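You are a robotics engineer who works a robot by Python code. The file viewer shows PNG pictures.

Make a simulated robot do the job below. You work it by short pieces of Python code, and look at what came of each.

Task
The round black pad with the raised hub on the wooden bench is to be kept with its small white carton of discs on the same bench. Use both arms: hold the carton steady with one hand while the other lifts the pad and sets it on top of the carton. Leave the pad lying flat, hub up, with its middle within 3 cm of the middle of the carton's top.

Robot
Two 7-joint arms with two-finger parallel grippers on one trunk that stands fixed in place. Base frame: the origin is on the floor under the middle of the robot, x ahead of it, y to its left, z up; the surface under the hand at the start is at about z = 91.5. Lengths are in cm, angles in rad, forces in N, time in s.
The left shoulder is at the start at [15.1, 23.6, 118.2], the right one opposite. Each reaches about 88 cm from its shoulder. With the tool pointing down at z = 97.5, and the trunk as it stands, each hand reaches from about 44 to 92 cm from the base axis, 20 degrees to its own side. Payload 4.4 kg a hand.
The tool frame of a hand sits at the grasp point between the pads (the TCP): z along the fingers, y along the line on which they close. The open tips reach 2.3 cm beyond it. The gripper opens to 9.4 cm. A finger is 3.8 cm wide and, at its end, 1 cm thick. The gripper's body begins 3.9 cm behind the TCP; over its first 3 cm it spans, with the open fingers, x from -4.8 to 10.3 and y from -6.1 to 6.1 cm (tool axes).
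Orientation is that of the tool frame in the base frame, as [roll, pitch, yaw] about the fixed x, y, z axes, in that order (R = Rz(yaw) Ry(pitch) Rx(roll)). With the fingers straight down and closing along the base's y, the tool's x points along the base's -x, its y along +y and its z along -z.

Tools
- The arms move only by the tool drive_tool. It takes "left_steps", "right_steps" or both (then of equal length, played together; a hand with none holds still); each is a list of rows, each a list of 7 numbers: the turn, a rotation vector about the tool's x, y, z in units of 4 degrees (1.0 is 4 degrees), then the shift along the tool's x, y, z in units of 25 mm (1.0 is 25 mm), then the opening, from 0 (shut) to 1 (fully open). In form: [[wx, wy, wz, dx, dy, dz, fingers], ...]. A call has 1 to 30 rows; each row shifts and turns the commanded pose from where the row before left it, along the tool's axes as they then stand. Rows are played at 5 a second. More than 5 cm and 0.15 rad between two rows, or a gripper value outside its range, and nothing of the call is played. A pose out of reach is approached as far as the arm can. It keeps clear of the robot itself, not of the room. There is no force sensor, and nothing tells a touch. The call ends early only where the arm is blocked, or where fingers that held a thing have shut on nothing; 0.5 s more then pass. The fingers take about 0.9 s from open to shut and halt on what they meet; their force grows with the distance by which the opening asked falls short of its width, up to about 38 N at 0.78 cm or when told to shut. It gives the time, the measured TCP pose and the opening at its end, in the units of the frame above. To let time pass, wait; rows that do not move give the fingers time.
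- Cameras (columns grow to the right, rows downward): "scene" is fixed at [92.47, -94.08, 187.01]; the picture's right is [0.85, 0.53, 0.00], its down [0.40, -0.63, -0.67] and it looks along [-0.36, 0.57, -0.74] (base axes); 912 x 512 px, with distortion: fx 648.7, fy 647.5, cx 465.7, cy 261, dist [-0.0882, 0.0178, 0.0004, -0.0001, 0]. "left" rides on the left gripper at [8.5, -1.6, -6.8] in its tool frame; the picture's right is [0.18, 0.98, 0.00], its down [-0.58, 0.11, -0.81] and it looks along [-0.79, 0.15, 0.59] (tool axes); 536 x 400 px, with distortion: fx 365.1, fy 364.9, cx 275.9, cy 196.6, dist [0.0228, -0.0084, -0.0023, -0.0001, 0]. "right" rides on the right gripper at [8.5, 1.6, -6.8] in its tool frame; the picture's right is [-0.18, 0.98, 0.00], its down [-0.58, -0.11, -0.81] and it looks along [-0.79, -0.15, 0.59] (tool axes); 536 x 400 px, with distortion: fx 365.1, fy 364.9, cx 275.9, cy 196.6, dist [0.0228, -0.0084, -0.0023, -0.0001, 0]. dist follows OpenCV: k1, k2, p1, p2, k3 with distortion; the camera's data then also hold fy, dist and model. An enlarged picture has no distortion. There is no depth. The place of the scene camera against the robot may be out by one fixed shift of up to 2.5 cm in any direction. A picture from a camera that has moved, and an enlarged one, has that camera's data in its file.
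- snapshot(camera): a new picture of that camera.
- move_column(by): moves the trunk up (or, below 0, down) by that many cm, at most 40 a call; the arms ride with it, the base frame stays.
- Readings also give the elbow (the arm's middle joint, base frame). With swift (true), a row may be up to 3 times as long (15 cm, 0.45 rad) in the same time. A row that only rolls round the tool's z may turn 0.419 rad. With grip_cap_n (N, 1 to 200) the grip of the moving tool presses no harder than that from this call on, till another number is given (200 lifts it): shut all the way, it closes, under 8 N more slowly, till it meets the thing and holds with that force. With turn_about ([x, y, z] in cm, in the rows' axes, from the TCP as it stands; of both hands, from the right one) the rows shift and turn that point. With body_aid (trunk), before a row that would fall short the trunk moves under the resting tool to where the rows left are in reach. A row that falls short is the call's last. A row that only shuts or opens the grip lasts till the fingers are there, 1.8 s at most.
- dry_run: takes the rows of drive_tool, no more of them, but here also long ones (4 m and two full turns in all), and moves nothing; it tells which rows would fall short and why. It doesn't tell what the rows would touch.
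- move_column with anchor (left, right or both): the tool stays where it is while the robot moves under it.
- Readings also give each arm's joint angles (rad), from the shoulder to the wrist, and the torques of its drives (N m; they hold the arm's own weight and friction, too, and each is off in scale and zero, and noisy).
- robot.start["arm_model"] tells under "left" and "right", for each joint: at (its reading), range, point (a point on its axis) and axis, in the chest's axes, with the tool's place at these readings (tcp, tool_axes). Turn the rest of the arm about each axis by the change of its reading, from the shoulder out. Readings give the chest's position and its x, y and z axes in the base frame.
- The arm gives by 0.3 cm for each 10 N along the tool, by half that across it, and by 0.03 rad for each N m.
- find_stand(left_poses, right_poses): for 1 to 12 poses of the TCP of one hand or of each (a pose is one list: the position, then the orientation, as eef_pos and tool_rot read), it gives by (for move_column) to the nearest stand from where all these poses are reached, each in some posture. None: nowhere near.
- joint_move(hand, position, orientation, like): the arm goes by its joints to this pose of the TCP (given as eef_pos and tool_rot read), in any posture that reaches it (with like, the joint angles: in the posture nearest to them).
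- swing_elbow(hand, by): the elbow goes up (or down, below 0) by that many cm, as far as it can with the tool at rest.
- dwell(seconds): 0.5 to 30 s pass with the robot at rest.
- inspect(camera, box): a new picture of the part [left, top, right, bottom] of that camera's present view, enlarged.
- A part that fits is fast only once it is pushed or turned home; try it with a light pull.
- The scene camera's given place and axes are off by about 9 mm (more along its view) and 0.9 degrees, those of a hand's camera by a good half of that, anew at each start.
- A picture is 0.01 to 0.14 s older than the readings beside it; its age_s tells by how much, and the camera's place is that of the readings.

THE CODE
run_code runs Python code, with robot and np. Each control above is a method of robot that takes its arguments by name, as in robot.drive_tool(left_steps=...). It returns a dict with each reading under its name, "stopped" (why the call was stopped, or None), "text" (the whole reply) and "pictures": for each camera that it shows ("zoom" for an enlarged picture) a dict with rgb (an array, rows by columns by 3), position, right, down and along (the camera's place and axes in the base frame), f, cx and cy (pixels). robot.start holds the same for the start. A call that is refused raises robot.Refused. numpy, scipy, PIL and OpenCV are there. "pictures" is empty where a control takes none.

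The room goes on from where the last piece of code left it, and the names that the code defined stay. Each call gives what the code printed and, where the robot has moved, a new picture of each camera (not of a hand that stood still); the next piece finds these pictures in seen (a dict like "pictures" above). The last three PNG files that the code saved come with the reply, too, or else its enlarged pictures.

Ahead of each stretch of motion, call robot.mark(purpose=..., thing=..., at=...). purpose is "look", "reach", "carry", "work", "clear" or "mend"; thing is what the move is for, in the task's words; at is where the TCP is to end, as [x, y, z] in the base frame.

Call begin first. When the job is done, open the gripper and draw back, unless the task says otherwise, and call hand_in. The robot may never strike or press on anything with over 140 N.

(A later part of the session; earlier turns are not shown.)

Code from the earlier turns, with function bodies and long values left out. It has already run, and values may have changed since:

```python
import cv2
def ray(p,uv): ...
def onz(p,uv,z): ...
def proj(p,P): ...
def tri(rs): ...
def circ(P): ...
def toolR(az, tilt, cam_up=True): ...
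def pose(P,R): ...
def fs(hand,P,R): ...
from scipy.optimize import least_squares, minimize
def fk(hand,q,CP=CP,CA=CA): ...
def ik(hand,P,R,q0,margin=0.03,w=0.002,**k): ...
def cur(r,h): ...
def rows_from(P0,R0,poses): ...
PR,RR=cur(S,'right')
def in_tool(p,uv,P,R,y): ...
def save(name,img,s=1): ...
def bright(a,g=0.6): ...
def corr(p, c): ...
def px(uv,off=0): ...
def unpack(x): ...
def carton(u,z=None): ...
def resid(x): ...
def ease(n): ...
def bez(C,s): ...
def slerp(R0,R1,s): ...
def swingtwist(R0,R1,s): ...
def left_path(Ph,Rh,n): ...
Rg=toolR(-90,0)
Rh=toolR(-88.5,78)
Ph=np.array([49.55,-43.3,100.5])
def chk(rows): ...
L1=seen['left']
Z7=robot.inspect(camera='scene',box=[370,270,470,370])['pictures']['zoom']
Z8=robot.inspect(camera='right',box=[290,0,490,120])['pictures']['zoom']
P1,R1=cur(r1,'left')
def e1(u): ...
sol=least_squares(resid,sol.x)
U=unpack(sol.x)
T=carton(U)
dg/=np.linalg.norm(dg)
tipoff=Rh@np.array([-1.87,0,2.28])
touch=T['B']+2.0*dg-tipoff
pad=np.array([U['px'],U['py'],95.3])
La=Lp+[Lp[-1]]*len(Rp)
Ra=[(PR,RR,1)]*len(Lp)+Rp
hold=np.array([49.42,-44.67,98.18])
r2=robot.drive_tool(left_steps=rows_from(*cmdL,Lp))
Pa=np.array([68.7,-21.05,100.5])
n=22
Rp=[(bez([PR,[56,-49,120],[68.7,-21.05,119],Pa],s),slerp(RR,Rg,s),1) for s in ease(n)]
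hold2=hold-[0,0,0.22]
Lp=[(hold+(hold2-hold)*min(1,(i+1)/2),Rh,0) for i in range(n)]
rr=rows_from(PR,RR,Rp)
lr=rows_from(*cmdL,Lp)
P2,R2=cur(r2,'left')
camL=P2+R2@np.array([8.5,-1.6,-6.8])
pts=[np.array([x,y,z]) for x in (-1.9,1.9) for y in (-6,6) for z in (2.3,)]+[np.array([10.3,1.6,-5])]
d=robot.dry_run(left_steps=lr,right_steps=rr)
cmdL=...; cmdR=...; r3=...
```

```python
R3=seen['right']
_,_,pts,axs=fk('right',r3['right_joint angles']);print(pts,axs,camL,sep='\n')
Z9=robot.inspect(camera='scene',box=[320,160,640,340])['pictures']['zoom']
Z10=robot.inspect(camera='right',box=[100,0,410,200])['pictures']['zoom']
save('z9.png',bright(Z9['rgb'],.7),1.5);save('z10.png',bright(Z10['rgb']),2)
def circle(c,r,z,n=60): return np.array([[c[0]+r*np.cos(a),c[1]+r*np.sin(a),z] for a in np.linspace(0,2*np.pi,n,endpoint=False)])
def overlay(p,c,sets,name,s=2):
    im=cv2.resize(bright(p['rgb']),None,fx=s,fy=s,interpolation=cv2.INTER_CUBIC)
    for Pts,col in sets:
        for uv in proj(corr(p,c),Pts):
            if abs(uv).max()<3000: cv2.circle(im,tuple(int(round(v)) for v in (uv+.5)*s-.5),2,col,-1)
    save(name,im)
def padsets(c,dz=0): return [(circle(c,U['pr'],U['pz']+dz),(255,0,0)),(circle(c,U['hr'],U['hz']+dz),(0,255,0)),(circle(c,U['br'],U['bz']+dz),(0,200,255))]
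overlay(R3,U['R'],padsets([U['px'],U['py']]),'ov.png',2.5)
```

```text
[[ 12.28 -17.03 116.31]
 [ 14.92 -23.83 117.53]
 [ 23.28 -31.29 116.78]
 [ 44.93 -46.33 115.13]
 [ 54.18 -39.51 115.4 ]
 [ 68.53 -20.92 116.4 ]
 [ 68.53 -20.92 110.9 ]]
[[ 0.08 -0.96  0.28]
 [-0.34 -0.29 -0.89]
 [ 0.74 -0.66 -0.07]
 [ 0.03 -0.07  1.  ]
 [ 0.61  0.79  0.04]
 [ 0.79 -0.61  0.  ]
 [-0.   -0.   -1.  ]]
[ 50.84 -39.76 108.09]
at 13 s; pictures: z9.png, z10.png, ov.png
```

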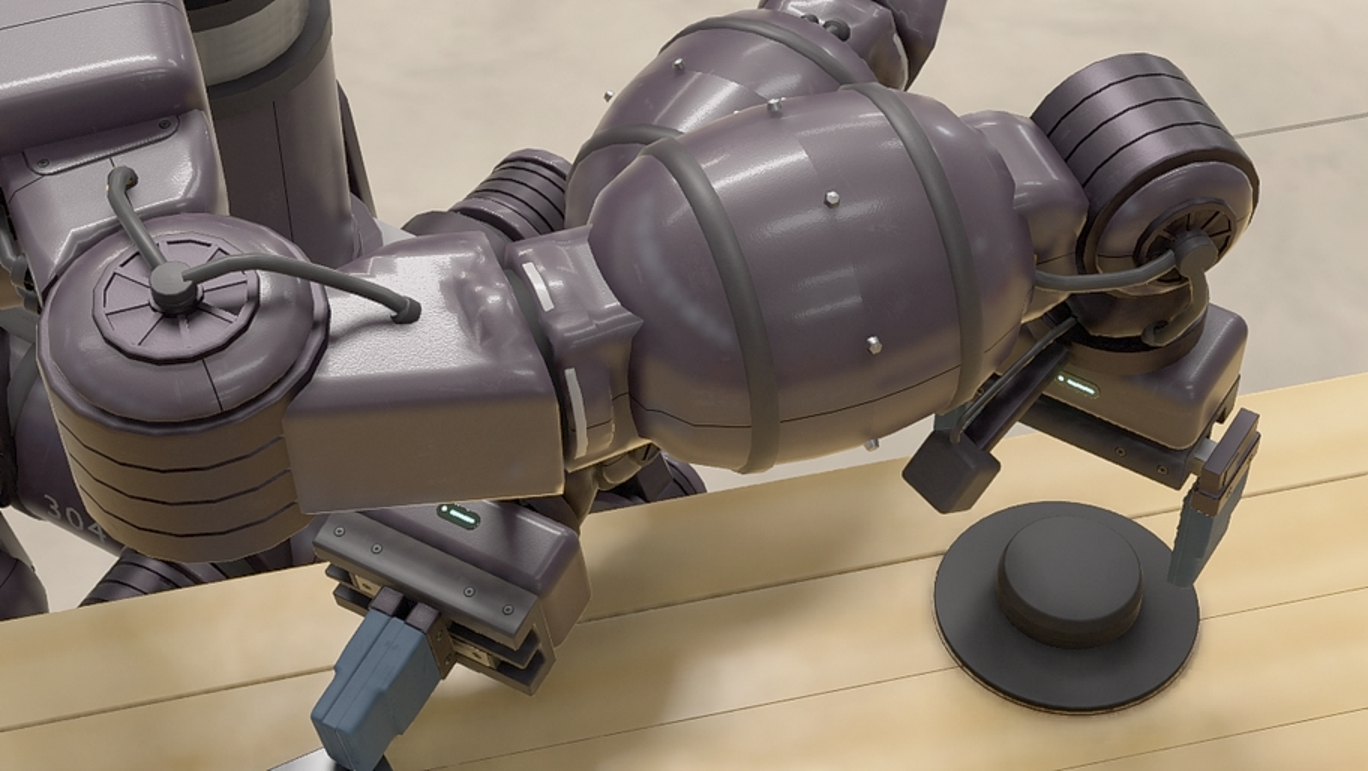

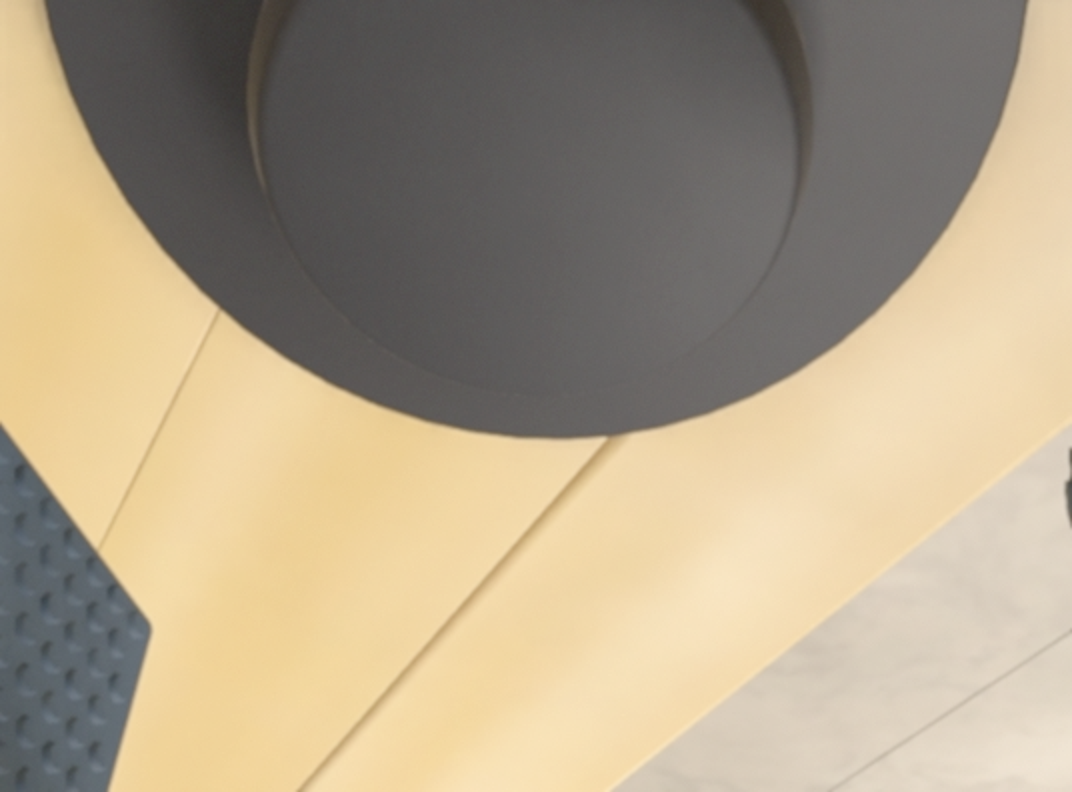

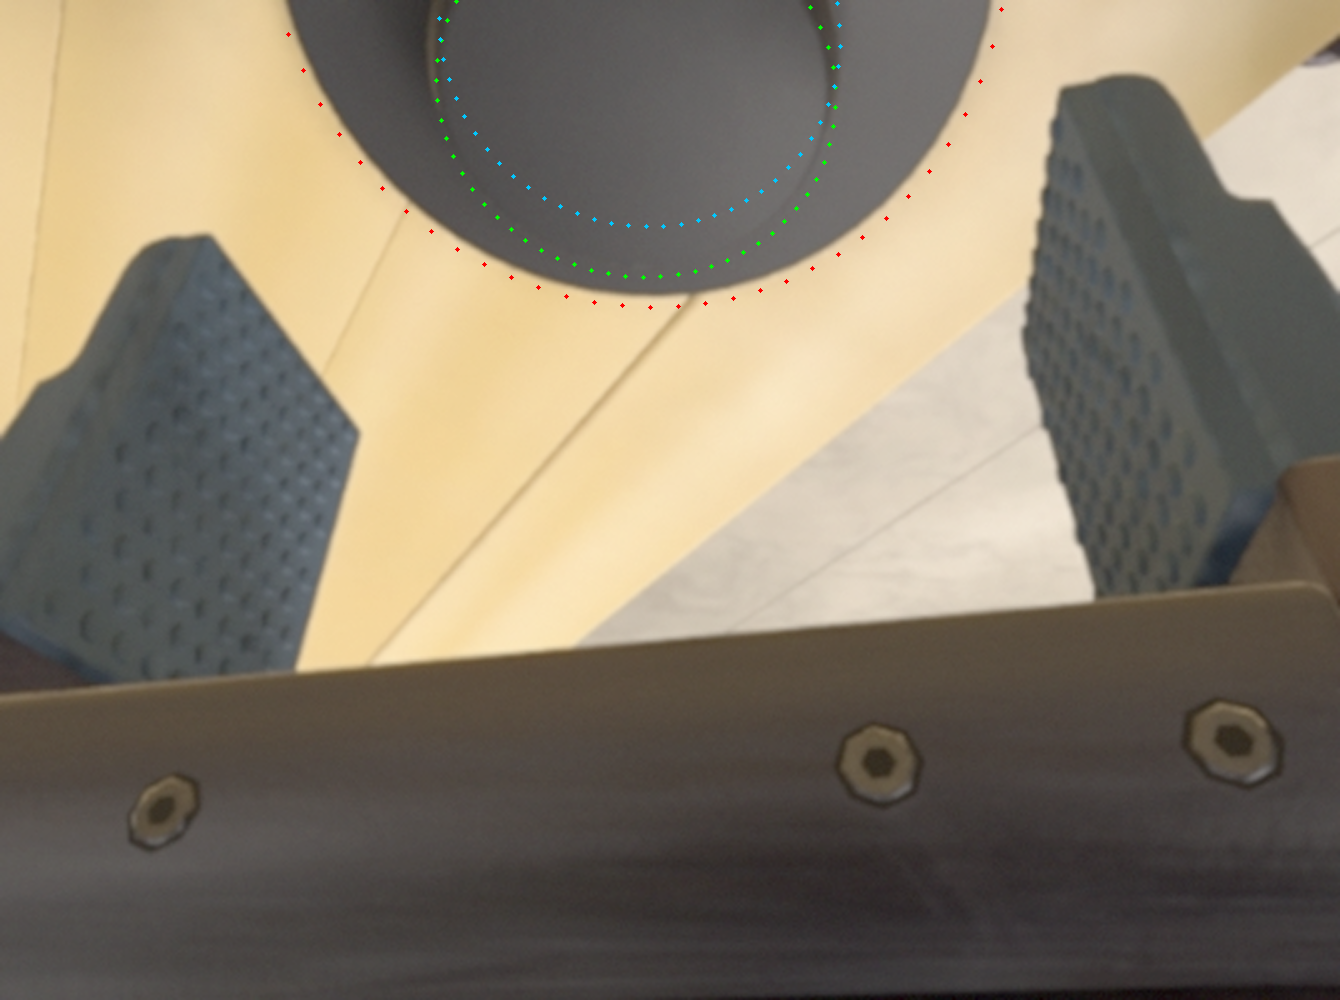

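```python
rimR=(np.array([(46,2),(90,140),(218,308),(380,408),(560,438),(740,404),(900,286),(1000,125),(1026,2)])+.5)/2-.5
hubR=(np.array([(262,130),(300,272),(370,343),(540,397),(700,350),(765,272),(797,160)])+.5)/2-.5
def e2(u):
    c=np.array([u['px'],u['py']]);p=corr(Z10,u['R'])
    return [(np.linalg.norm(onz(p,uv,u['pz'])[:2]-c)-u['pr'])/.08 for uv in rimR]+[(np.linalg.norm(onz(p,uv,u['hz'])[:2]-c)-u['hr'])/.1 for uv in hubR]+[(u['ct']-96.12)/.07]
extra=[e1,e2]
sol=least_squares(resid,sol.x);U=unpack(sol.x)
print({k:np.round(v,2).tolist() for k,v in U.items()},sol.cost)
robot.mark(purpose='reach',thing='round black pad with the raised hub',at=[68.7,-21.2,95.3])
r4=robot.swing_elbow(hand='right',by=9);print(r4['text'])
```

```text
{'S': [-0.21, 0.14, 2.1, -0.01, 0.0, 0.01], 'R': [0.67, 0.33, 1.04, -0.01, -0.0, 0.01], 'L': [0.27, 0.29, -0.14, 0.01, 0.0, -0.01], 'w': 1.86, 'zr': -2.82, 'cx': 51.21, 'cy': -53.07, 'ca': 1.03, 'cs': 12.34, 'ct': 96.15, 'zb': 91.7, 'px': 68.76, 'py': -21.05, 'pr': 5.67, 'pz': 91.82, 'hr': 2.88, 'hz': 94.13, 'br': 3.11, 'bz': 92.49, 'hole': [53.46, -51.24], 'yy': 4.76} 27.92185730947136
time_s: 13.9
left_eef_pos: [49.4, -44.73, 98.35]
left_tool_rot: [-3.118, -1.372, -1.57]
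left_finger_gap: 0.0
left_joint angles: [1.595, -0.14, -1.285, 1.1, -1.951, 0.143, -0.01]
left_joint torques: [20.46, 0.23, 7.17, 1.04, 0.15, 0.85, 0.21]
left_elbow: [44.98, 5.42, 104.44]
right_eef_pos: [68.53, -20.99, 100.45]
right_tool_rot: [-3.14, -0.002, -1.575]
right_finger_gap: 9.39
right_joint angles: [1.841, 1.115, -1.578, 1.653, 1.74, -1.33, -0.667]
right_joint torques: [37.03, 9.64, 10.0, -1.68, -0.08, -0.11, -0.05]
right_elbow: [45.4, -45.39, 124.34]
trunk travel left (down, up): [-17.6, 21.3]
chest position: [10.37, 0.08, 116.73]
chest axes: [[0.9579, -0.0002, -0.2872], [0.0, 1.0, -0.0004], [0.2872, 0.0004, 0.9579]]
at 14 s; pictures: scene
```

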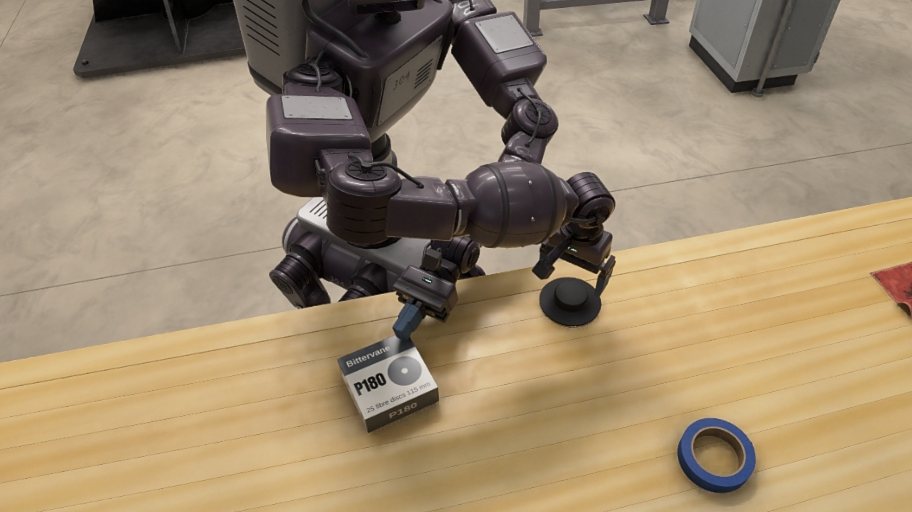

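```python
Pg=np.array([68.83,-21.1,95.2])
Rp=[(Pa+(Pg-Pa)*s,Rg,1-0.12*s) for s in ease(6)]+[(Pg,Rg,0.0)]
rr=rows_from(*cmdR,Rp)
rr[-1]=[0,0,0,0,0,0,0]
d=robot.dry_run(right_steps=rr);print(d['text'])
if 'every row' in d['text']:
    robot.mark(purpose='reach',thing='round black pad with the raised hub',at=[float(v) for v in Pg])
    r5=robot.drive_tool(right_steps=rr,grip_cap_n=25);print(r5['text']);cmdR=(Pg,Rg)
    Z11=robot.inspect(camera='scene',box=[400,200,640,340])['pictures']['zoom']
    save('z11.png',bright(Z11['rgb'],.7),1.5)
```

```text
every row is in reach
time_s: 16.8
left_eef_pos: [49.42, -44.71, 98.35]
left_tool_rot: [-3.119, -1.373, -1.568]
left_finger_gap: 0.0
left_joint angles: [1.595, -0.14, -1.285, 1.1, -1.951, 0.145, -0.01]
left_joint torques: [20.38, -0.99, 6.67, 1.23, 0.09, 0.73, 0.25]
left_elbow: [44.98, 5.42, 104.44]
right_eef_pos: [68.64, -20.99, 95.28]
right_tool_rot: [-3.138, -0.001, -1.568]
right_finger_gap: 6.12
right_joint angles: [1.759, 1.08, -1.588, 1.635, 1.672, -1.262, -0.661]
right_joint torques: [36.96, 10.31, 9.12, -0.82, 0.03, 0.01, -0.02]
right_elbow: [45.7, -45.2, 121.47]
right joints allow a turn about the tool's z of: [3.665, -2.269]
trunk travel left (down, up): [-17.6, 21.3]
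chest position: [10.38, 0.08, 116.74]
chest axes: [[0.9579, -0.0002, -0.2872], [0.0, 1.0, -0.0005], [0.2872, 0.0005, 0.9579]]
at 17 s; pictures: scene, right, z11.png
```

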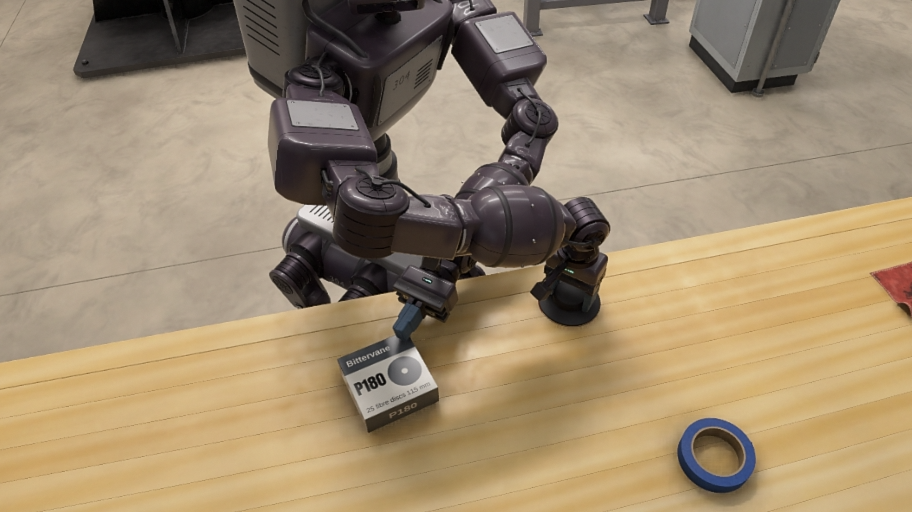

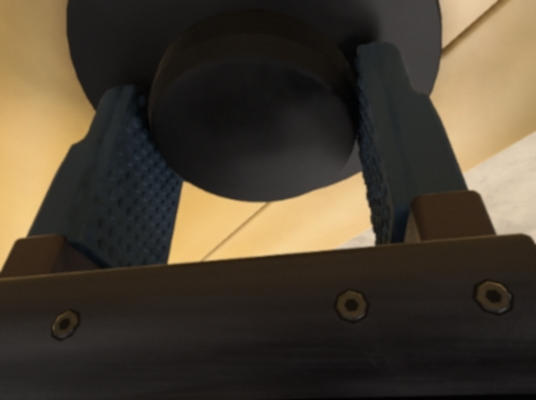

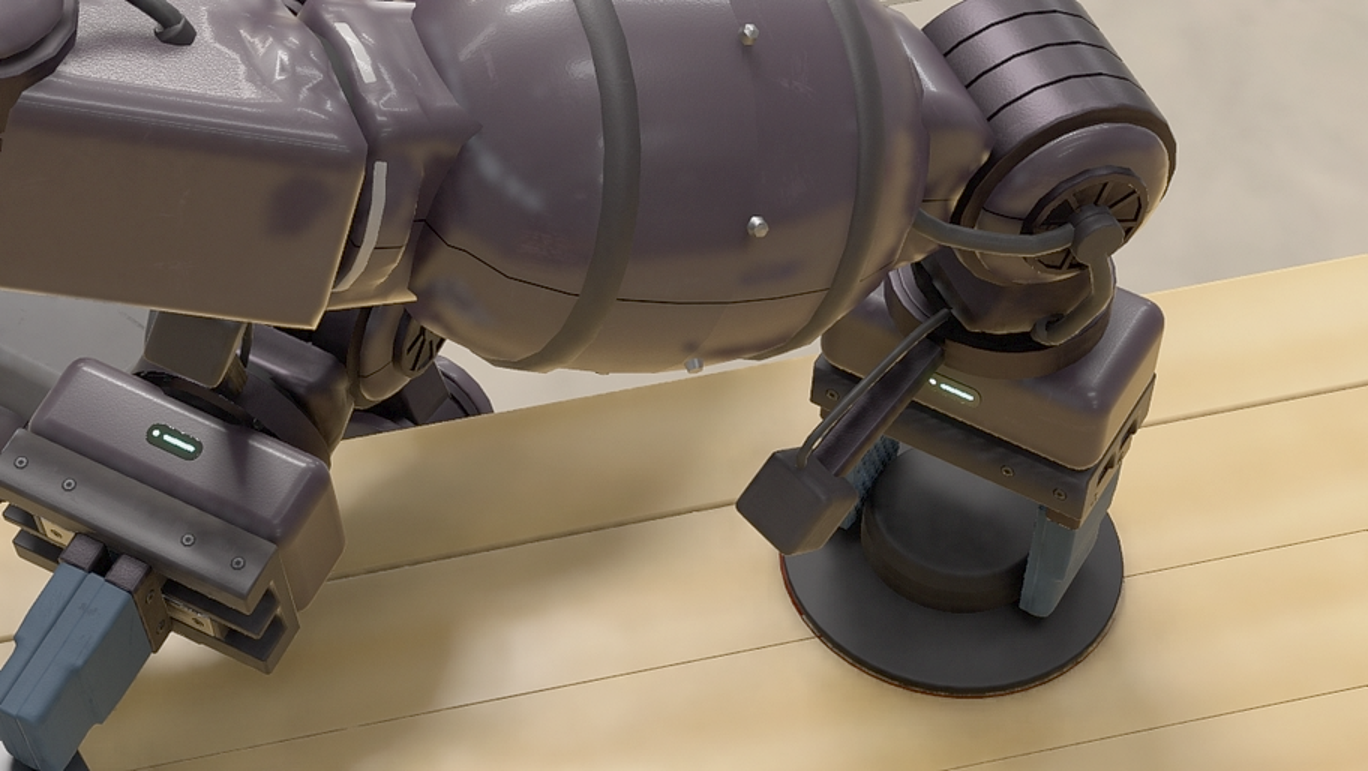

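```python
G0=seen['right']
Pc=np.array([51.35,-53.8,101.2])
C=[Pg,Pg+[0,0,13],[69,-38,106],[66,-57,104],[51.35,-54.5,106],Pc]
ss=np.linspace(0,1,400);cur_pts=np.array([bez(C,s) for s in ss]);al=np.r_[0,np.cumsum(np.linalg.norm(np.diff(cur_pts,axis=0),axis=1))]
Rp=[(bez(C,np.interp(s*al[-1],al,ss)),Rg,0.0) for s in ease(22)]
rr=rows_from(*cmdR,Rp);chk(rr)
Pl,Rl=cur(r5,'left')
Lpts=np.array([Pl+Rl@np.array(v) for v in [[x,y,2.3] for x in(-1.9,0,1.9) for y in (-1,1)]+[[x,y,-3.9] for x in(-3,0,3) for y in (-6.1,6.1)]+[[10.3,-3,-5],[8.5,-3,-5]]])
for P,_,_ in Rp: print(P,'side clearance',round(np.linalg.norm(Lpts[:,:2]-P[:2],axis=1).min()-5.75,1))
d=robot.dry_run(right_steps=rr);print(d['text'])
if 'every row' in d['text']:
    robot.mark(purpose='carry',thing='round black pad with the raised hub',at=[51.3,-53.5,99.7])
    r6=robot.drive_tool(right_steps=rr);print(r6['text']);cmdR=(Pc,Rg)
    Z12=robot.inspect(camera='scene',box=[310,290,480,440])['pictures']['zoom']
    L2=robot.snapshot(camera='left')['pictures']['left']
    save('z12.png',bright(Z12['rgb'],.7),1.5);save('l2.png',bright(L2['rgb'],.7),2)
```

```text
max turn 0.0 max step 3.252312202682901
[ 68.83 -21.1   95.49] side clearance 17.5
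[ 68.83 -21.15  96.31] side clearance 17.5
[ 68.83 -21.37  97.61] side clearance 17.3
[ 68.83 -21.97  99.24] side clearance 16.8
[ 68.8  -23.18 100.97] side clearance 15.9
[ 68.71 -25.09 102.48] side clearance 14.3
[ 68.52 -27.54 103.61] side clearance 12.4
[ 68.22 -30.35 104.39] side clearance 10.4
[ 67.76 -33.37 104.87] side clearance 8.3
[ 67.12 -36.49 105.15] side clearance 6.5
[ 66.28 -39.63 105.26] side clearance 5.1
[ 65.2  -42.7  105.26] side clearance 4.1
[ 63.87 -45.6  105.17] side clearance 3.7
[ 62.26 -48.24 105.02] side clearance 4.0
[ 60.4  -50.48 104.82] side clearance 4.7
[ 58.35 -52.23 104.56] side clearance 3.5
[ 56.23 -53.4  104.21] side clearance 2.6
[ 54.26 -53.99 103.73] side clearance 1.9
[ 52.66 -54.12 103.07] side clearance 1.4
[ 51.68 -53.99 102.23] side clearance 1.0
[ 51.37 -53.84 101.48] side clearance 0.8
[ 51.35 -53.8  101.2 ] side clearance 0.8
every row is in reach
time_s: 21.7
left_eef_pos: [49.42, -44.73, 98.35]
left_tool_rot: [-3.119, -1.373, -1.568]
left_finger_gap: 0.0
left_joint angles: [1.599, -0.14, -1.292, 1.096, -1.939, 0.138, -0.014]
left_joint torques: [21.02, 0.03, 6.74, 1.21, 0.08, 0.53, 0.11]
left_elbow: [44.98, 5.24, 104.84]
right_eef_pos: [51.08, -53.67, 101.27]
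right_tool_rot: [-3.139, 0.001, -1.57]
right_finger_gap: 6.12
right_joint angles: [1.602, 1.943, -1.58, 1.908, 1.787, -1.232, -1.297]
right_joint torques: [15.92, 10.32, 9.32, -2.61, -0.24, 0.04, -0.05]
right_elbow: [18.89, -59.86, 128.01]
right joints allow a turn about the tool's z of: [4.189, -1.571]
trunk travel left (down, up): [-17.6, 21.3]
chest position: [10.31, 0.06, 116.85]
chest axes: [[0.9586, -0.0001, -0.2849], [0.0, 1.0, -0.0003], [0.2849, 0.0003, 0.9586]]
at 22 s; pictures: scene, right, z12.png, l2.png
```

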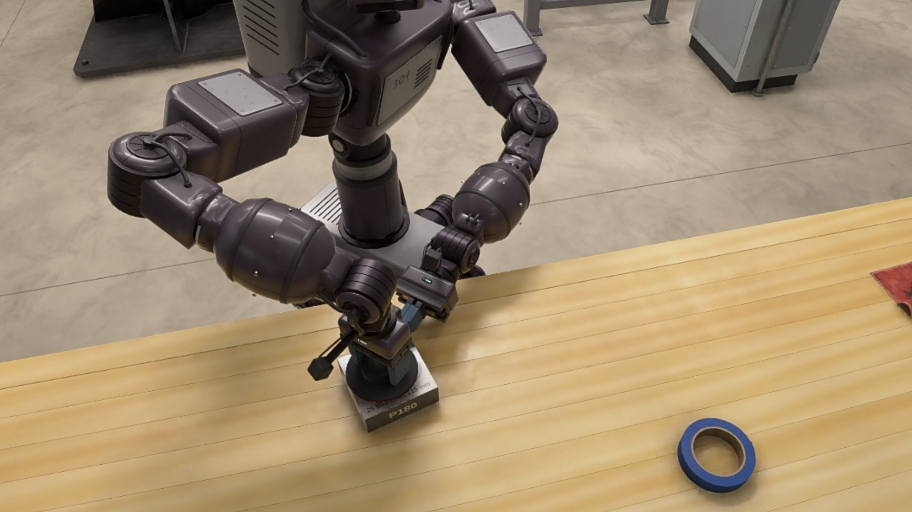

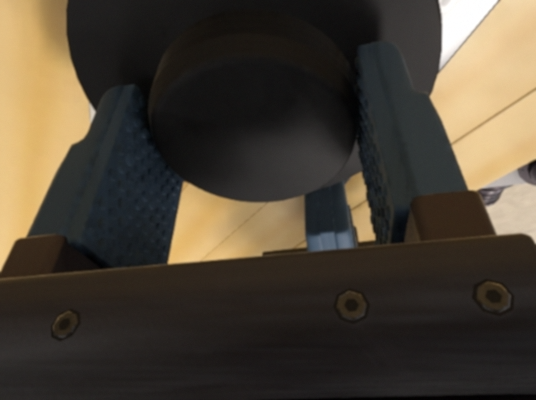

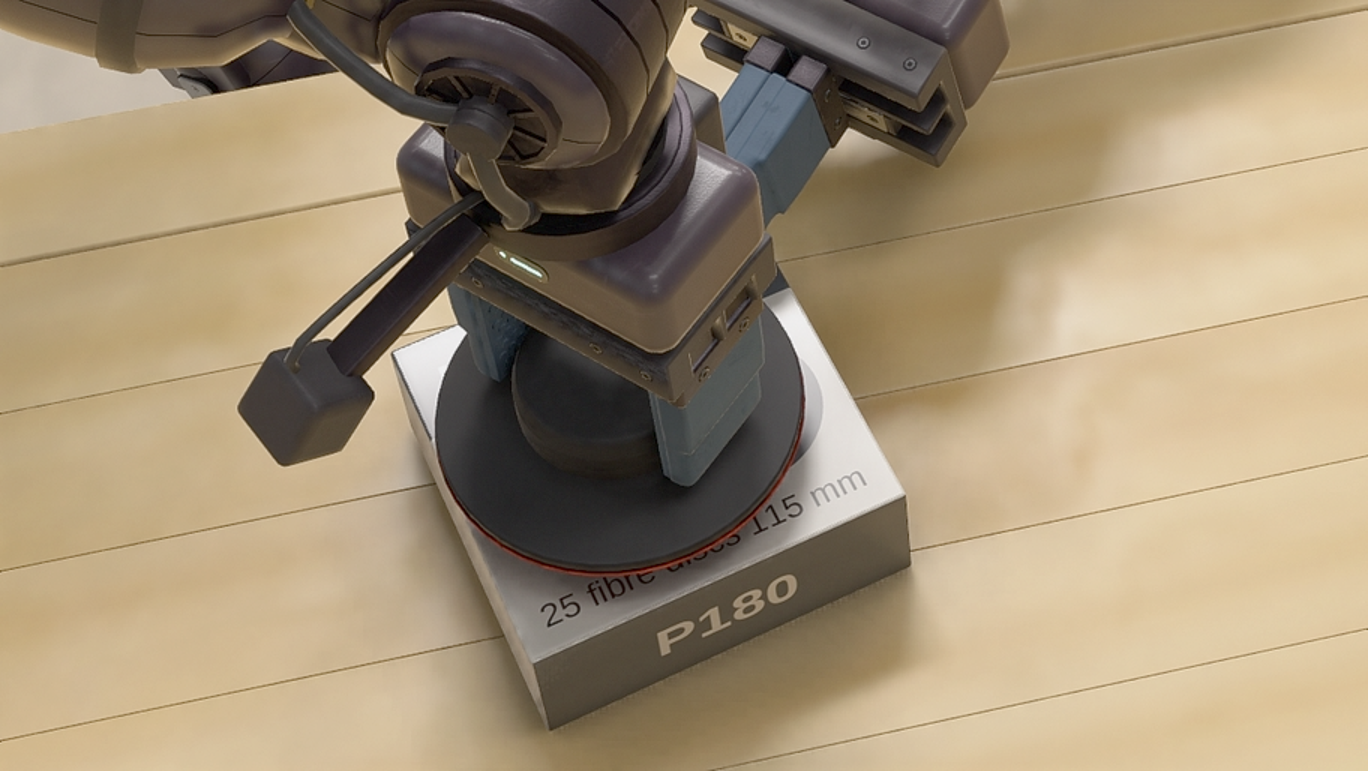

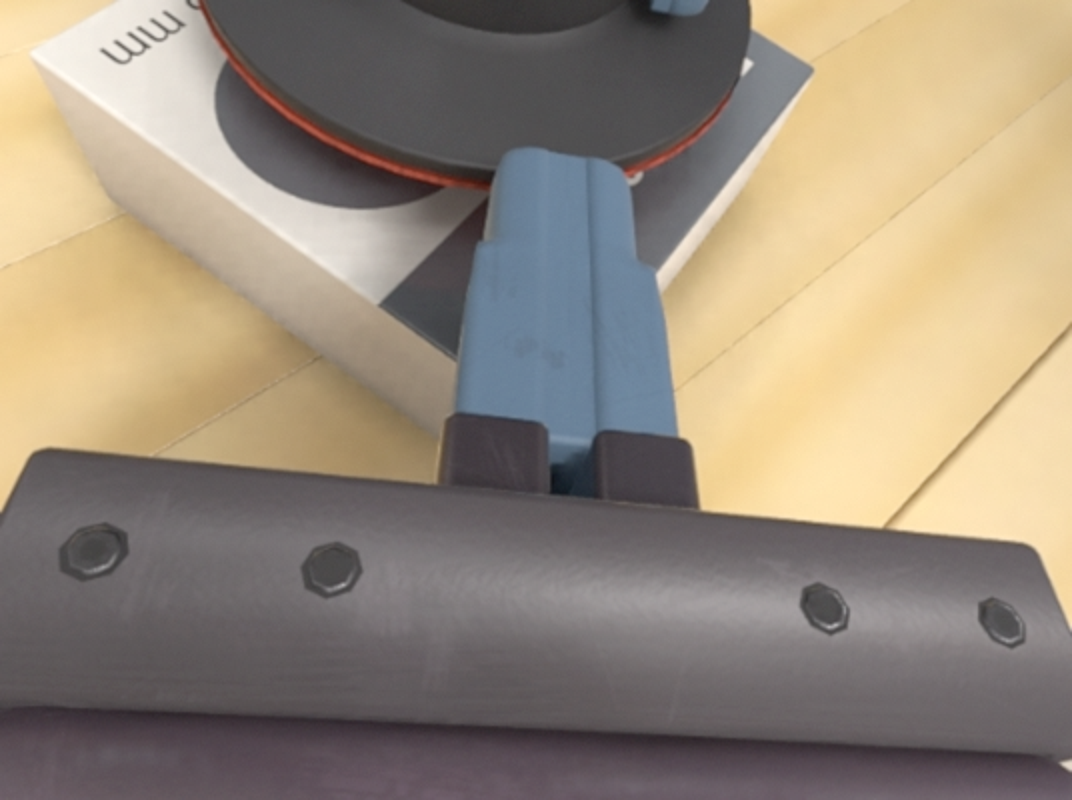

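```python
rim12=[px(u) for u in [(436,425),(452,490),(520,552),(600,568),(700,545),(770,487),(803,400),(790,343),(450,365)]]
rimL2=(np.array([(203,8),(240,70),(320,138),(400,175),(480,190),(640,174),(700,135),(735,92)])+.5)/2-.5
dz=101.27-95.28
print(circ([onz(corr(Z12,U['S']),u,U['pz']+dz) for u in rim12]))
print(circ([onz(corr(L2,U['L']),u,91.6+dz) for u in rimL2]))
print([onz(corr(Z12,U['S']),px(u),U['ct']) for u in [(391,352),(906,494),(533,663)]],carton(U))
```

```text
(array([ 50.98, -53.76]), np.float64(5.66), np.float64(0.021))
(array([ 51.  , -54.02]), np.float64(5.75), np.float64(0.021))
[array([ 42.76, -55.25,  96.15]), array([ 59.69, -50.92,  96.15]), array([ 53.38, -61.55,  96.15])] {'A': array([ 42.76, -55.22,  96.15]), 'B': array([ 49.06, -44.61,  96.15]), 'C': array([ 59.67, -50.91,  96.15]), 'D': array([ 53.37, -61.52,  96.15])}
at 22 s; pictures: none, as the robot has not moved
```

```python
Pd=np.array([51.55,-53.38,99.58])
Rp=[(bez([Pc,[Pd[0],Pd[1],100.6],[Pd[0],Pd[1],100.0],Pd],s),Rg,0.0) for s in ease(5)]
robot.mark(purpose='carry',thing='round black pad with the raised hub',at=[float(v) for v in Pd])
r7=robot.drive_tool(right_steps=rows_from(*cmdR,Rp));print(r7['text']);cmdR=(Pd,Rg)
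Z13=robot.inspect(camera='scene',box=[310,290,480,440])['pictures']['zoom']
L3=robot.snapshot(camera='left')['pictures']['left']
save('z13.png',bright(Z13['rgb'],.7),1.5);save('l3.png',bright(L3['rgb'],.7),2)
```

```text
time_s: 22.8
left_eef_pos: [49.42, -44.73, 98.35]
left_tool_rot: [-3.121, -1.373, -1.565]
left_finger_gap: 0.0
left_joint angles: [1.597, -0.14, -1.292, 1.096, -1.939, 0.138, -0.014]
left_joint torques: [20.62, -0.58, 6.56, 0.9, 0.21, 0.61, 0.1]
left_elbow: [44.98, 5.24, 104.84]
right_eef_pos: [51.42, -53.32, 99.68]
right_tool_rot: [-3.137, -0.001, -1.571]
right_finger_gap: 6.12
right_joint angles: [1.58, 1.92, -1.592, 1.909, 1.77, -1.194, -1.278]
right_joint torques: [15.67, 11.39, 9.06, -1.88, 0.16, -0.04, -0.11]
right_elbow: [19.58, -59.87, 128.06]
right joints allow a turn about the tool's z of: [4.189, -1.745]
trunk travel left (down, up): [-17.6, 21.3]
chest position: [10.31, 0.06, 116.85]
chest axes: [[0.9586, -0.0001, -0.2849], [0.0, 1.0, -0.0003], [0.2849, 0.0003, 0.9586]]
at 23 s; pictures: scene, right, z13.png, l3.png
```

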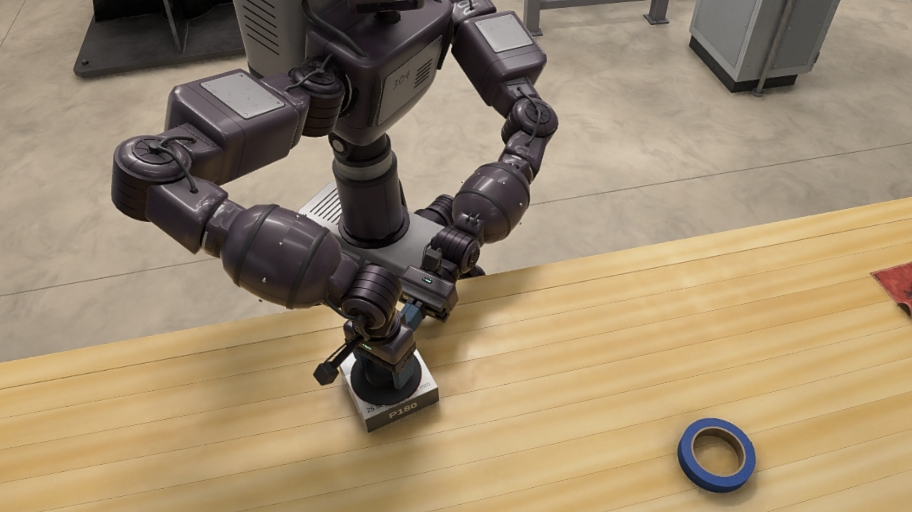

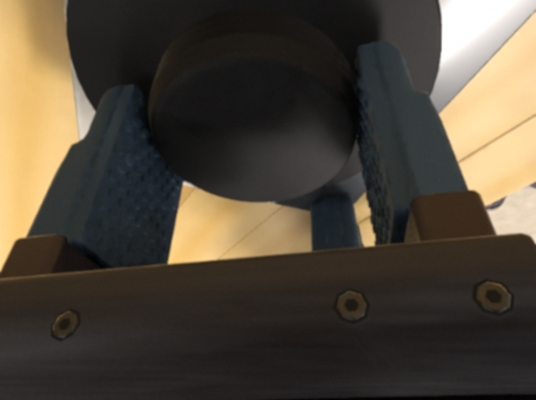

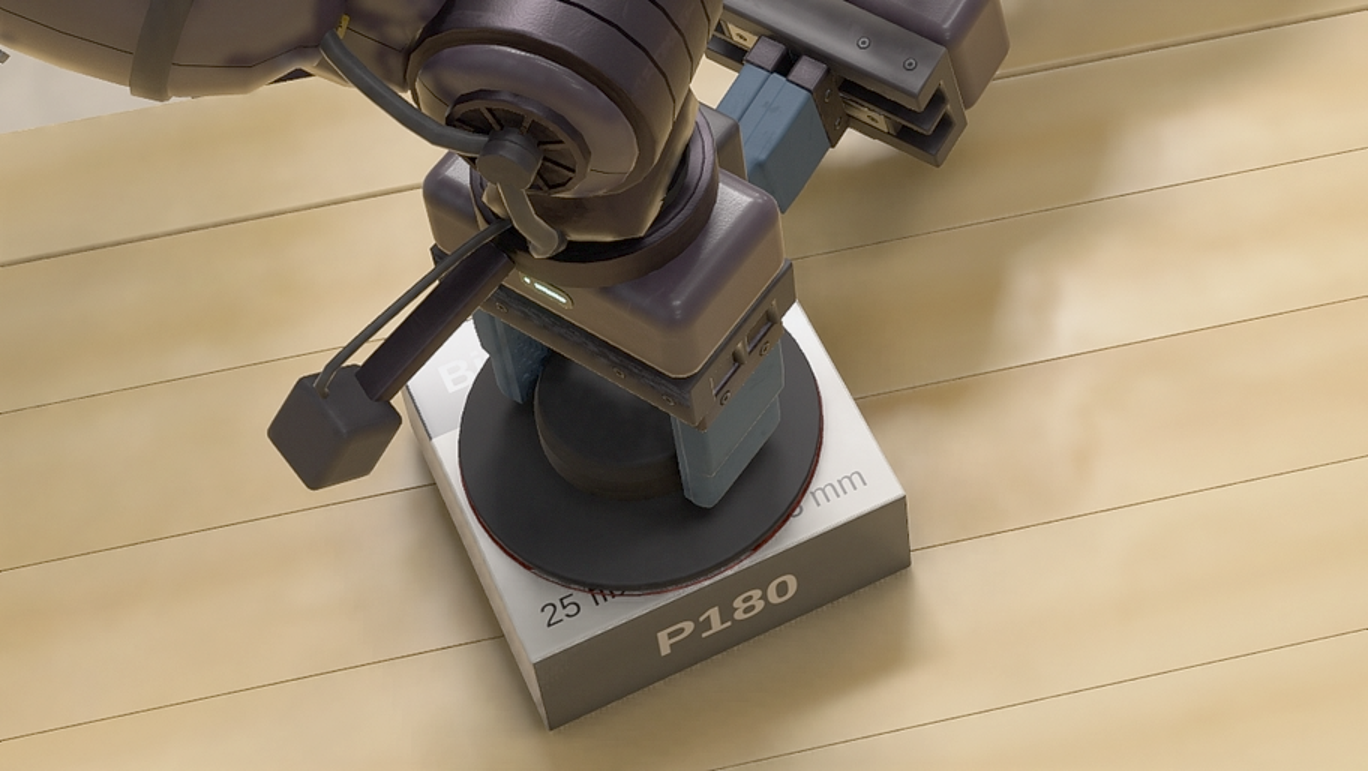

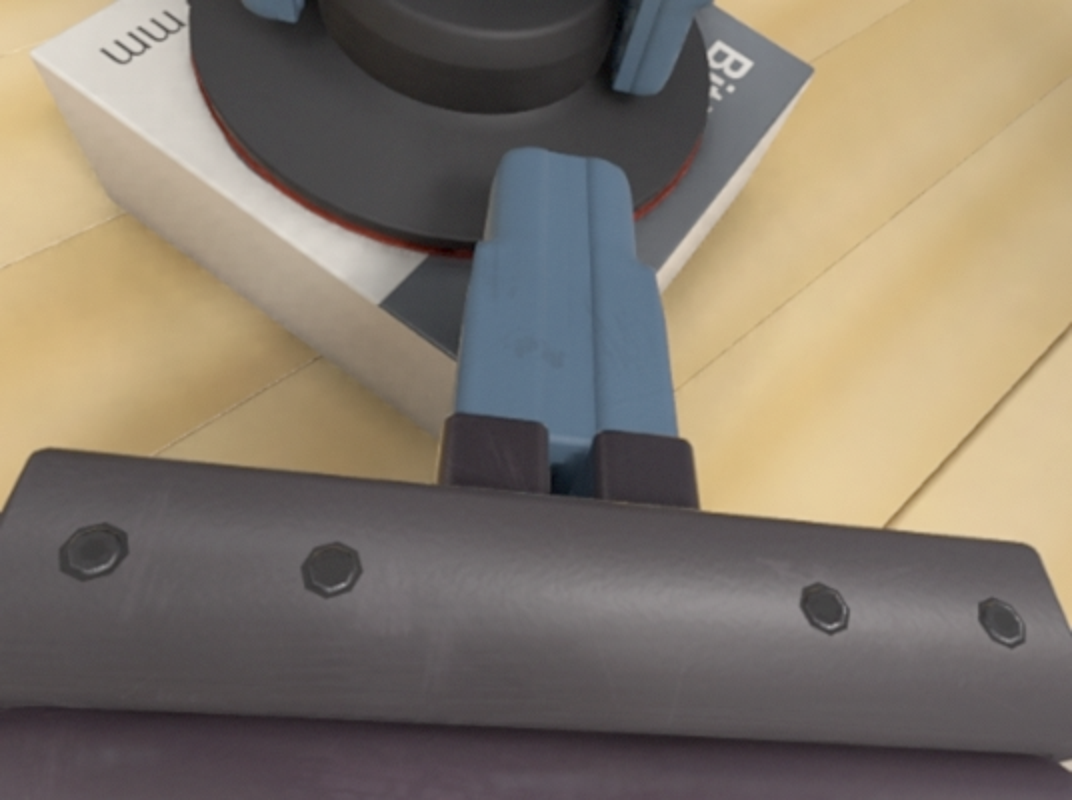

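```python
Pe=np.array([47.5,-57,115.])
Rp=[(Pd,Rg,1.0)]+[(bez([Pd,Pd+[0,0,7],Pd+[0,-1,12],Pe],s),Rg,1.0) for s in ease(8)]
rr=rows_from(*cmdR,Rp);rr[0]=[0,0,0,0,0,0,1];chk(rr)
Le=np.array([51,-29,108.]);H=cmdL[0]
Lp=[(bez([H,H+[0,0.8,4],H+[0.5,8,8],Le],s),Rh,float(np.clip((s-0.15)/0.65,0,1))) for s in ease(10)]
lr=rows_from(*cmdL,Lp);chk(lr)
d=robot.dry_run(right_steps=rr+[[0,0,0,0,0,0,1]]*len(lr),left_steps=[[0]*7]*len(rr)+lr);print(d['text'])
if 'every row' in d['text']:
    robot.mark(purpose='clear',thing='round black pad with the raised hub',at=[float(v) for v in Pe])
    r8=robot.drive_tool(right_steps=rr);print(r8['stopped'],r8['right_eef_pos'],r8['right_finger_gap'],r8['left_joint torques']);cmdR=(Pe,Rg)
    if r8['stopped'] is None:
        robot.mark(purpose='clear',thing='small white carton of discs',at=[float(v) for v in Le])
        r9=robot.drive_tool(left_steps=lr);print(r9['text']);cmdL=(Le,Rh)
    Z14=robot.inspect(camera='scene',box=[320,320,460,440])['pictures']['zoom']
```

```text
max turn 0.0 max step 3.0614551397060517
max turn 0.0 max step 3.1336395888740536
every row is in reach
None [47.53, -56.85, 115.03] 9.41 [20.08, -0.14, 7.68, 1.37, 0.07, 0.77, 0.08]
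time_s: 28.5
left_eef_pos: [51.04, -28.92, 108.18]
left_tool_rot: [-3.124, -1.361, -1.564]
left_finger_gap: 9.36
left_joint angles: [1.468, 0.264, -1.051, 1.723, -2.122, 0.48, 0.171]
left_joint torques: [25.43, 1.44, 12.51, 2.92, 0.04, -1.01, 0.14]
left_elbow: [49.99, 20.76, 103.44]
right_eef_pos: [47.56, -56.9, 115.02]
right_tool_rot: [-3.141, 0.004, -1.569]
right_finger_gap: 9.41
right_joint angles: [1.843, 2.098, -1.487, 1.855, 1.885, -1.6, -1.414]
right_joint torques: [10.86, 2.6, 9.25, -3.5, -0.18, 0.05, -0.07]
right_elbow: [12.79, -59.48, 128.88]
left joints allow a turn about the tool's z of: [4.189, -1.745]
trunk travel left (down, up): [-17.6, 21.3]
chest position: [10.36, 0.03, 116.83]
chest axes: [[0.9583, 0.0001, -0.2858], [0.0, 1.0, 0.0], [0.2858, 0.0, 0.9583]]
at 28 s; pictures: scene, right, left, 297_zoom.png
```

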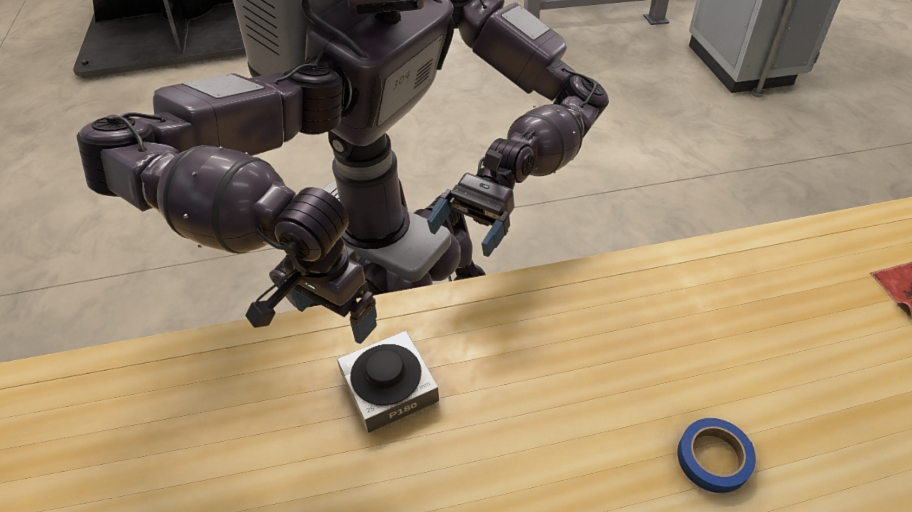

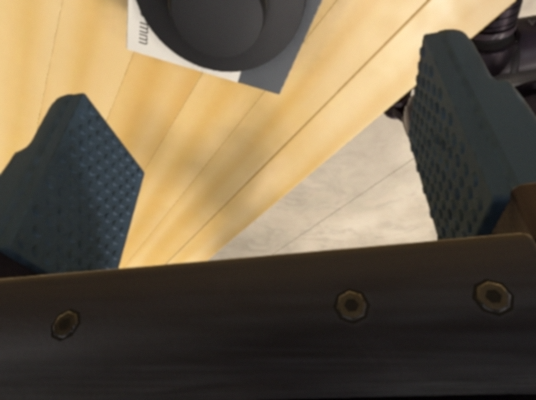

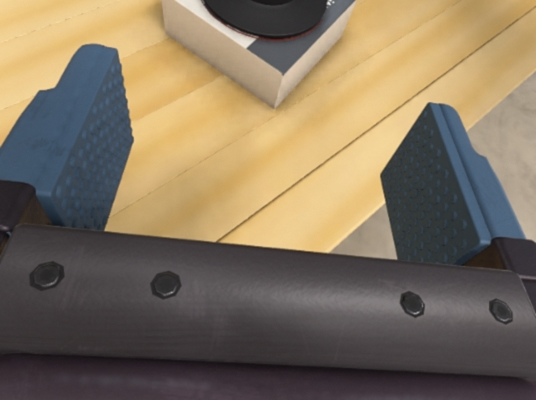

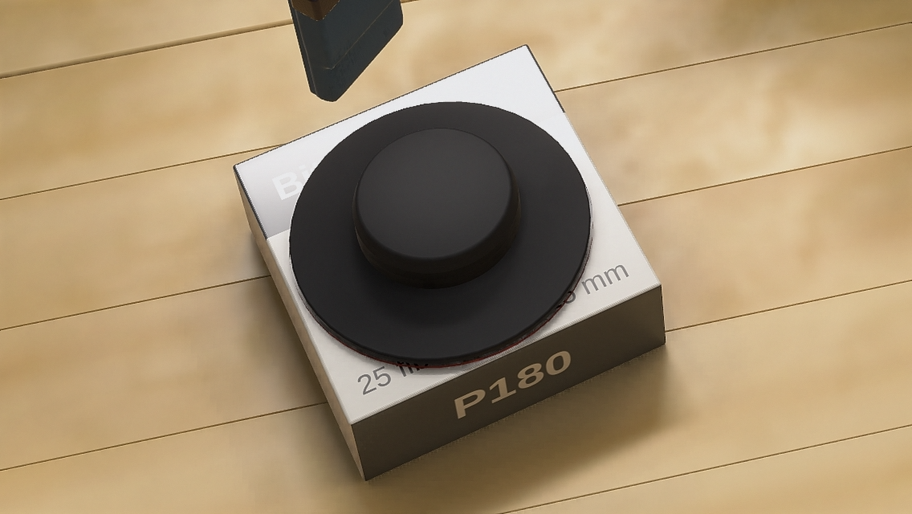

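```python
s=corr(Z14,U['S'])
c=np.mean([onz(s,u,U['ct']) for u in [(233,166),(527,44),(661,284),(351,424)]],0)
for h in (0.2,0.5):
    f=circ([onz(s,u,U['ct']+h) for u in [(290,245),(310,168),(370,117),(450,101),(530,124),(580,175),(590,225),(560,300),(500,346),(435,361),(370,349),(310,305)]])
    print(f,c,np.linalg.norm(f[0]-c[:2]))
```

```text
(array([ 51.21, -53.31]), np.float64(5.69), np.float64(0.075)) [ 51.22 -53.08  96.15] 0.23611532142744754
(array([ 51.35, -53.45]), np.float64(5.67), np.float64(0.074)) [ 51.22 -53.08  96.15] 0.3908271815671049
at 28 s; pictures: none, as the robot has not moved
```

Request:
hand_in()

```text
Handed in.
```

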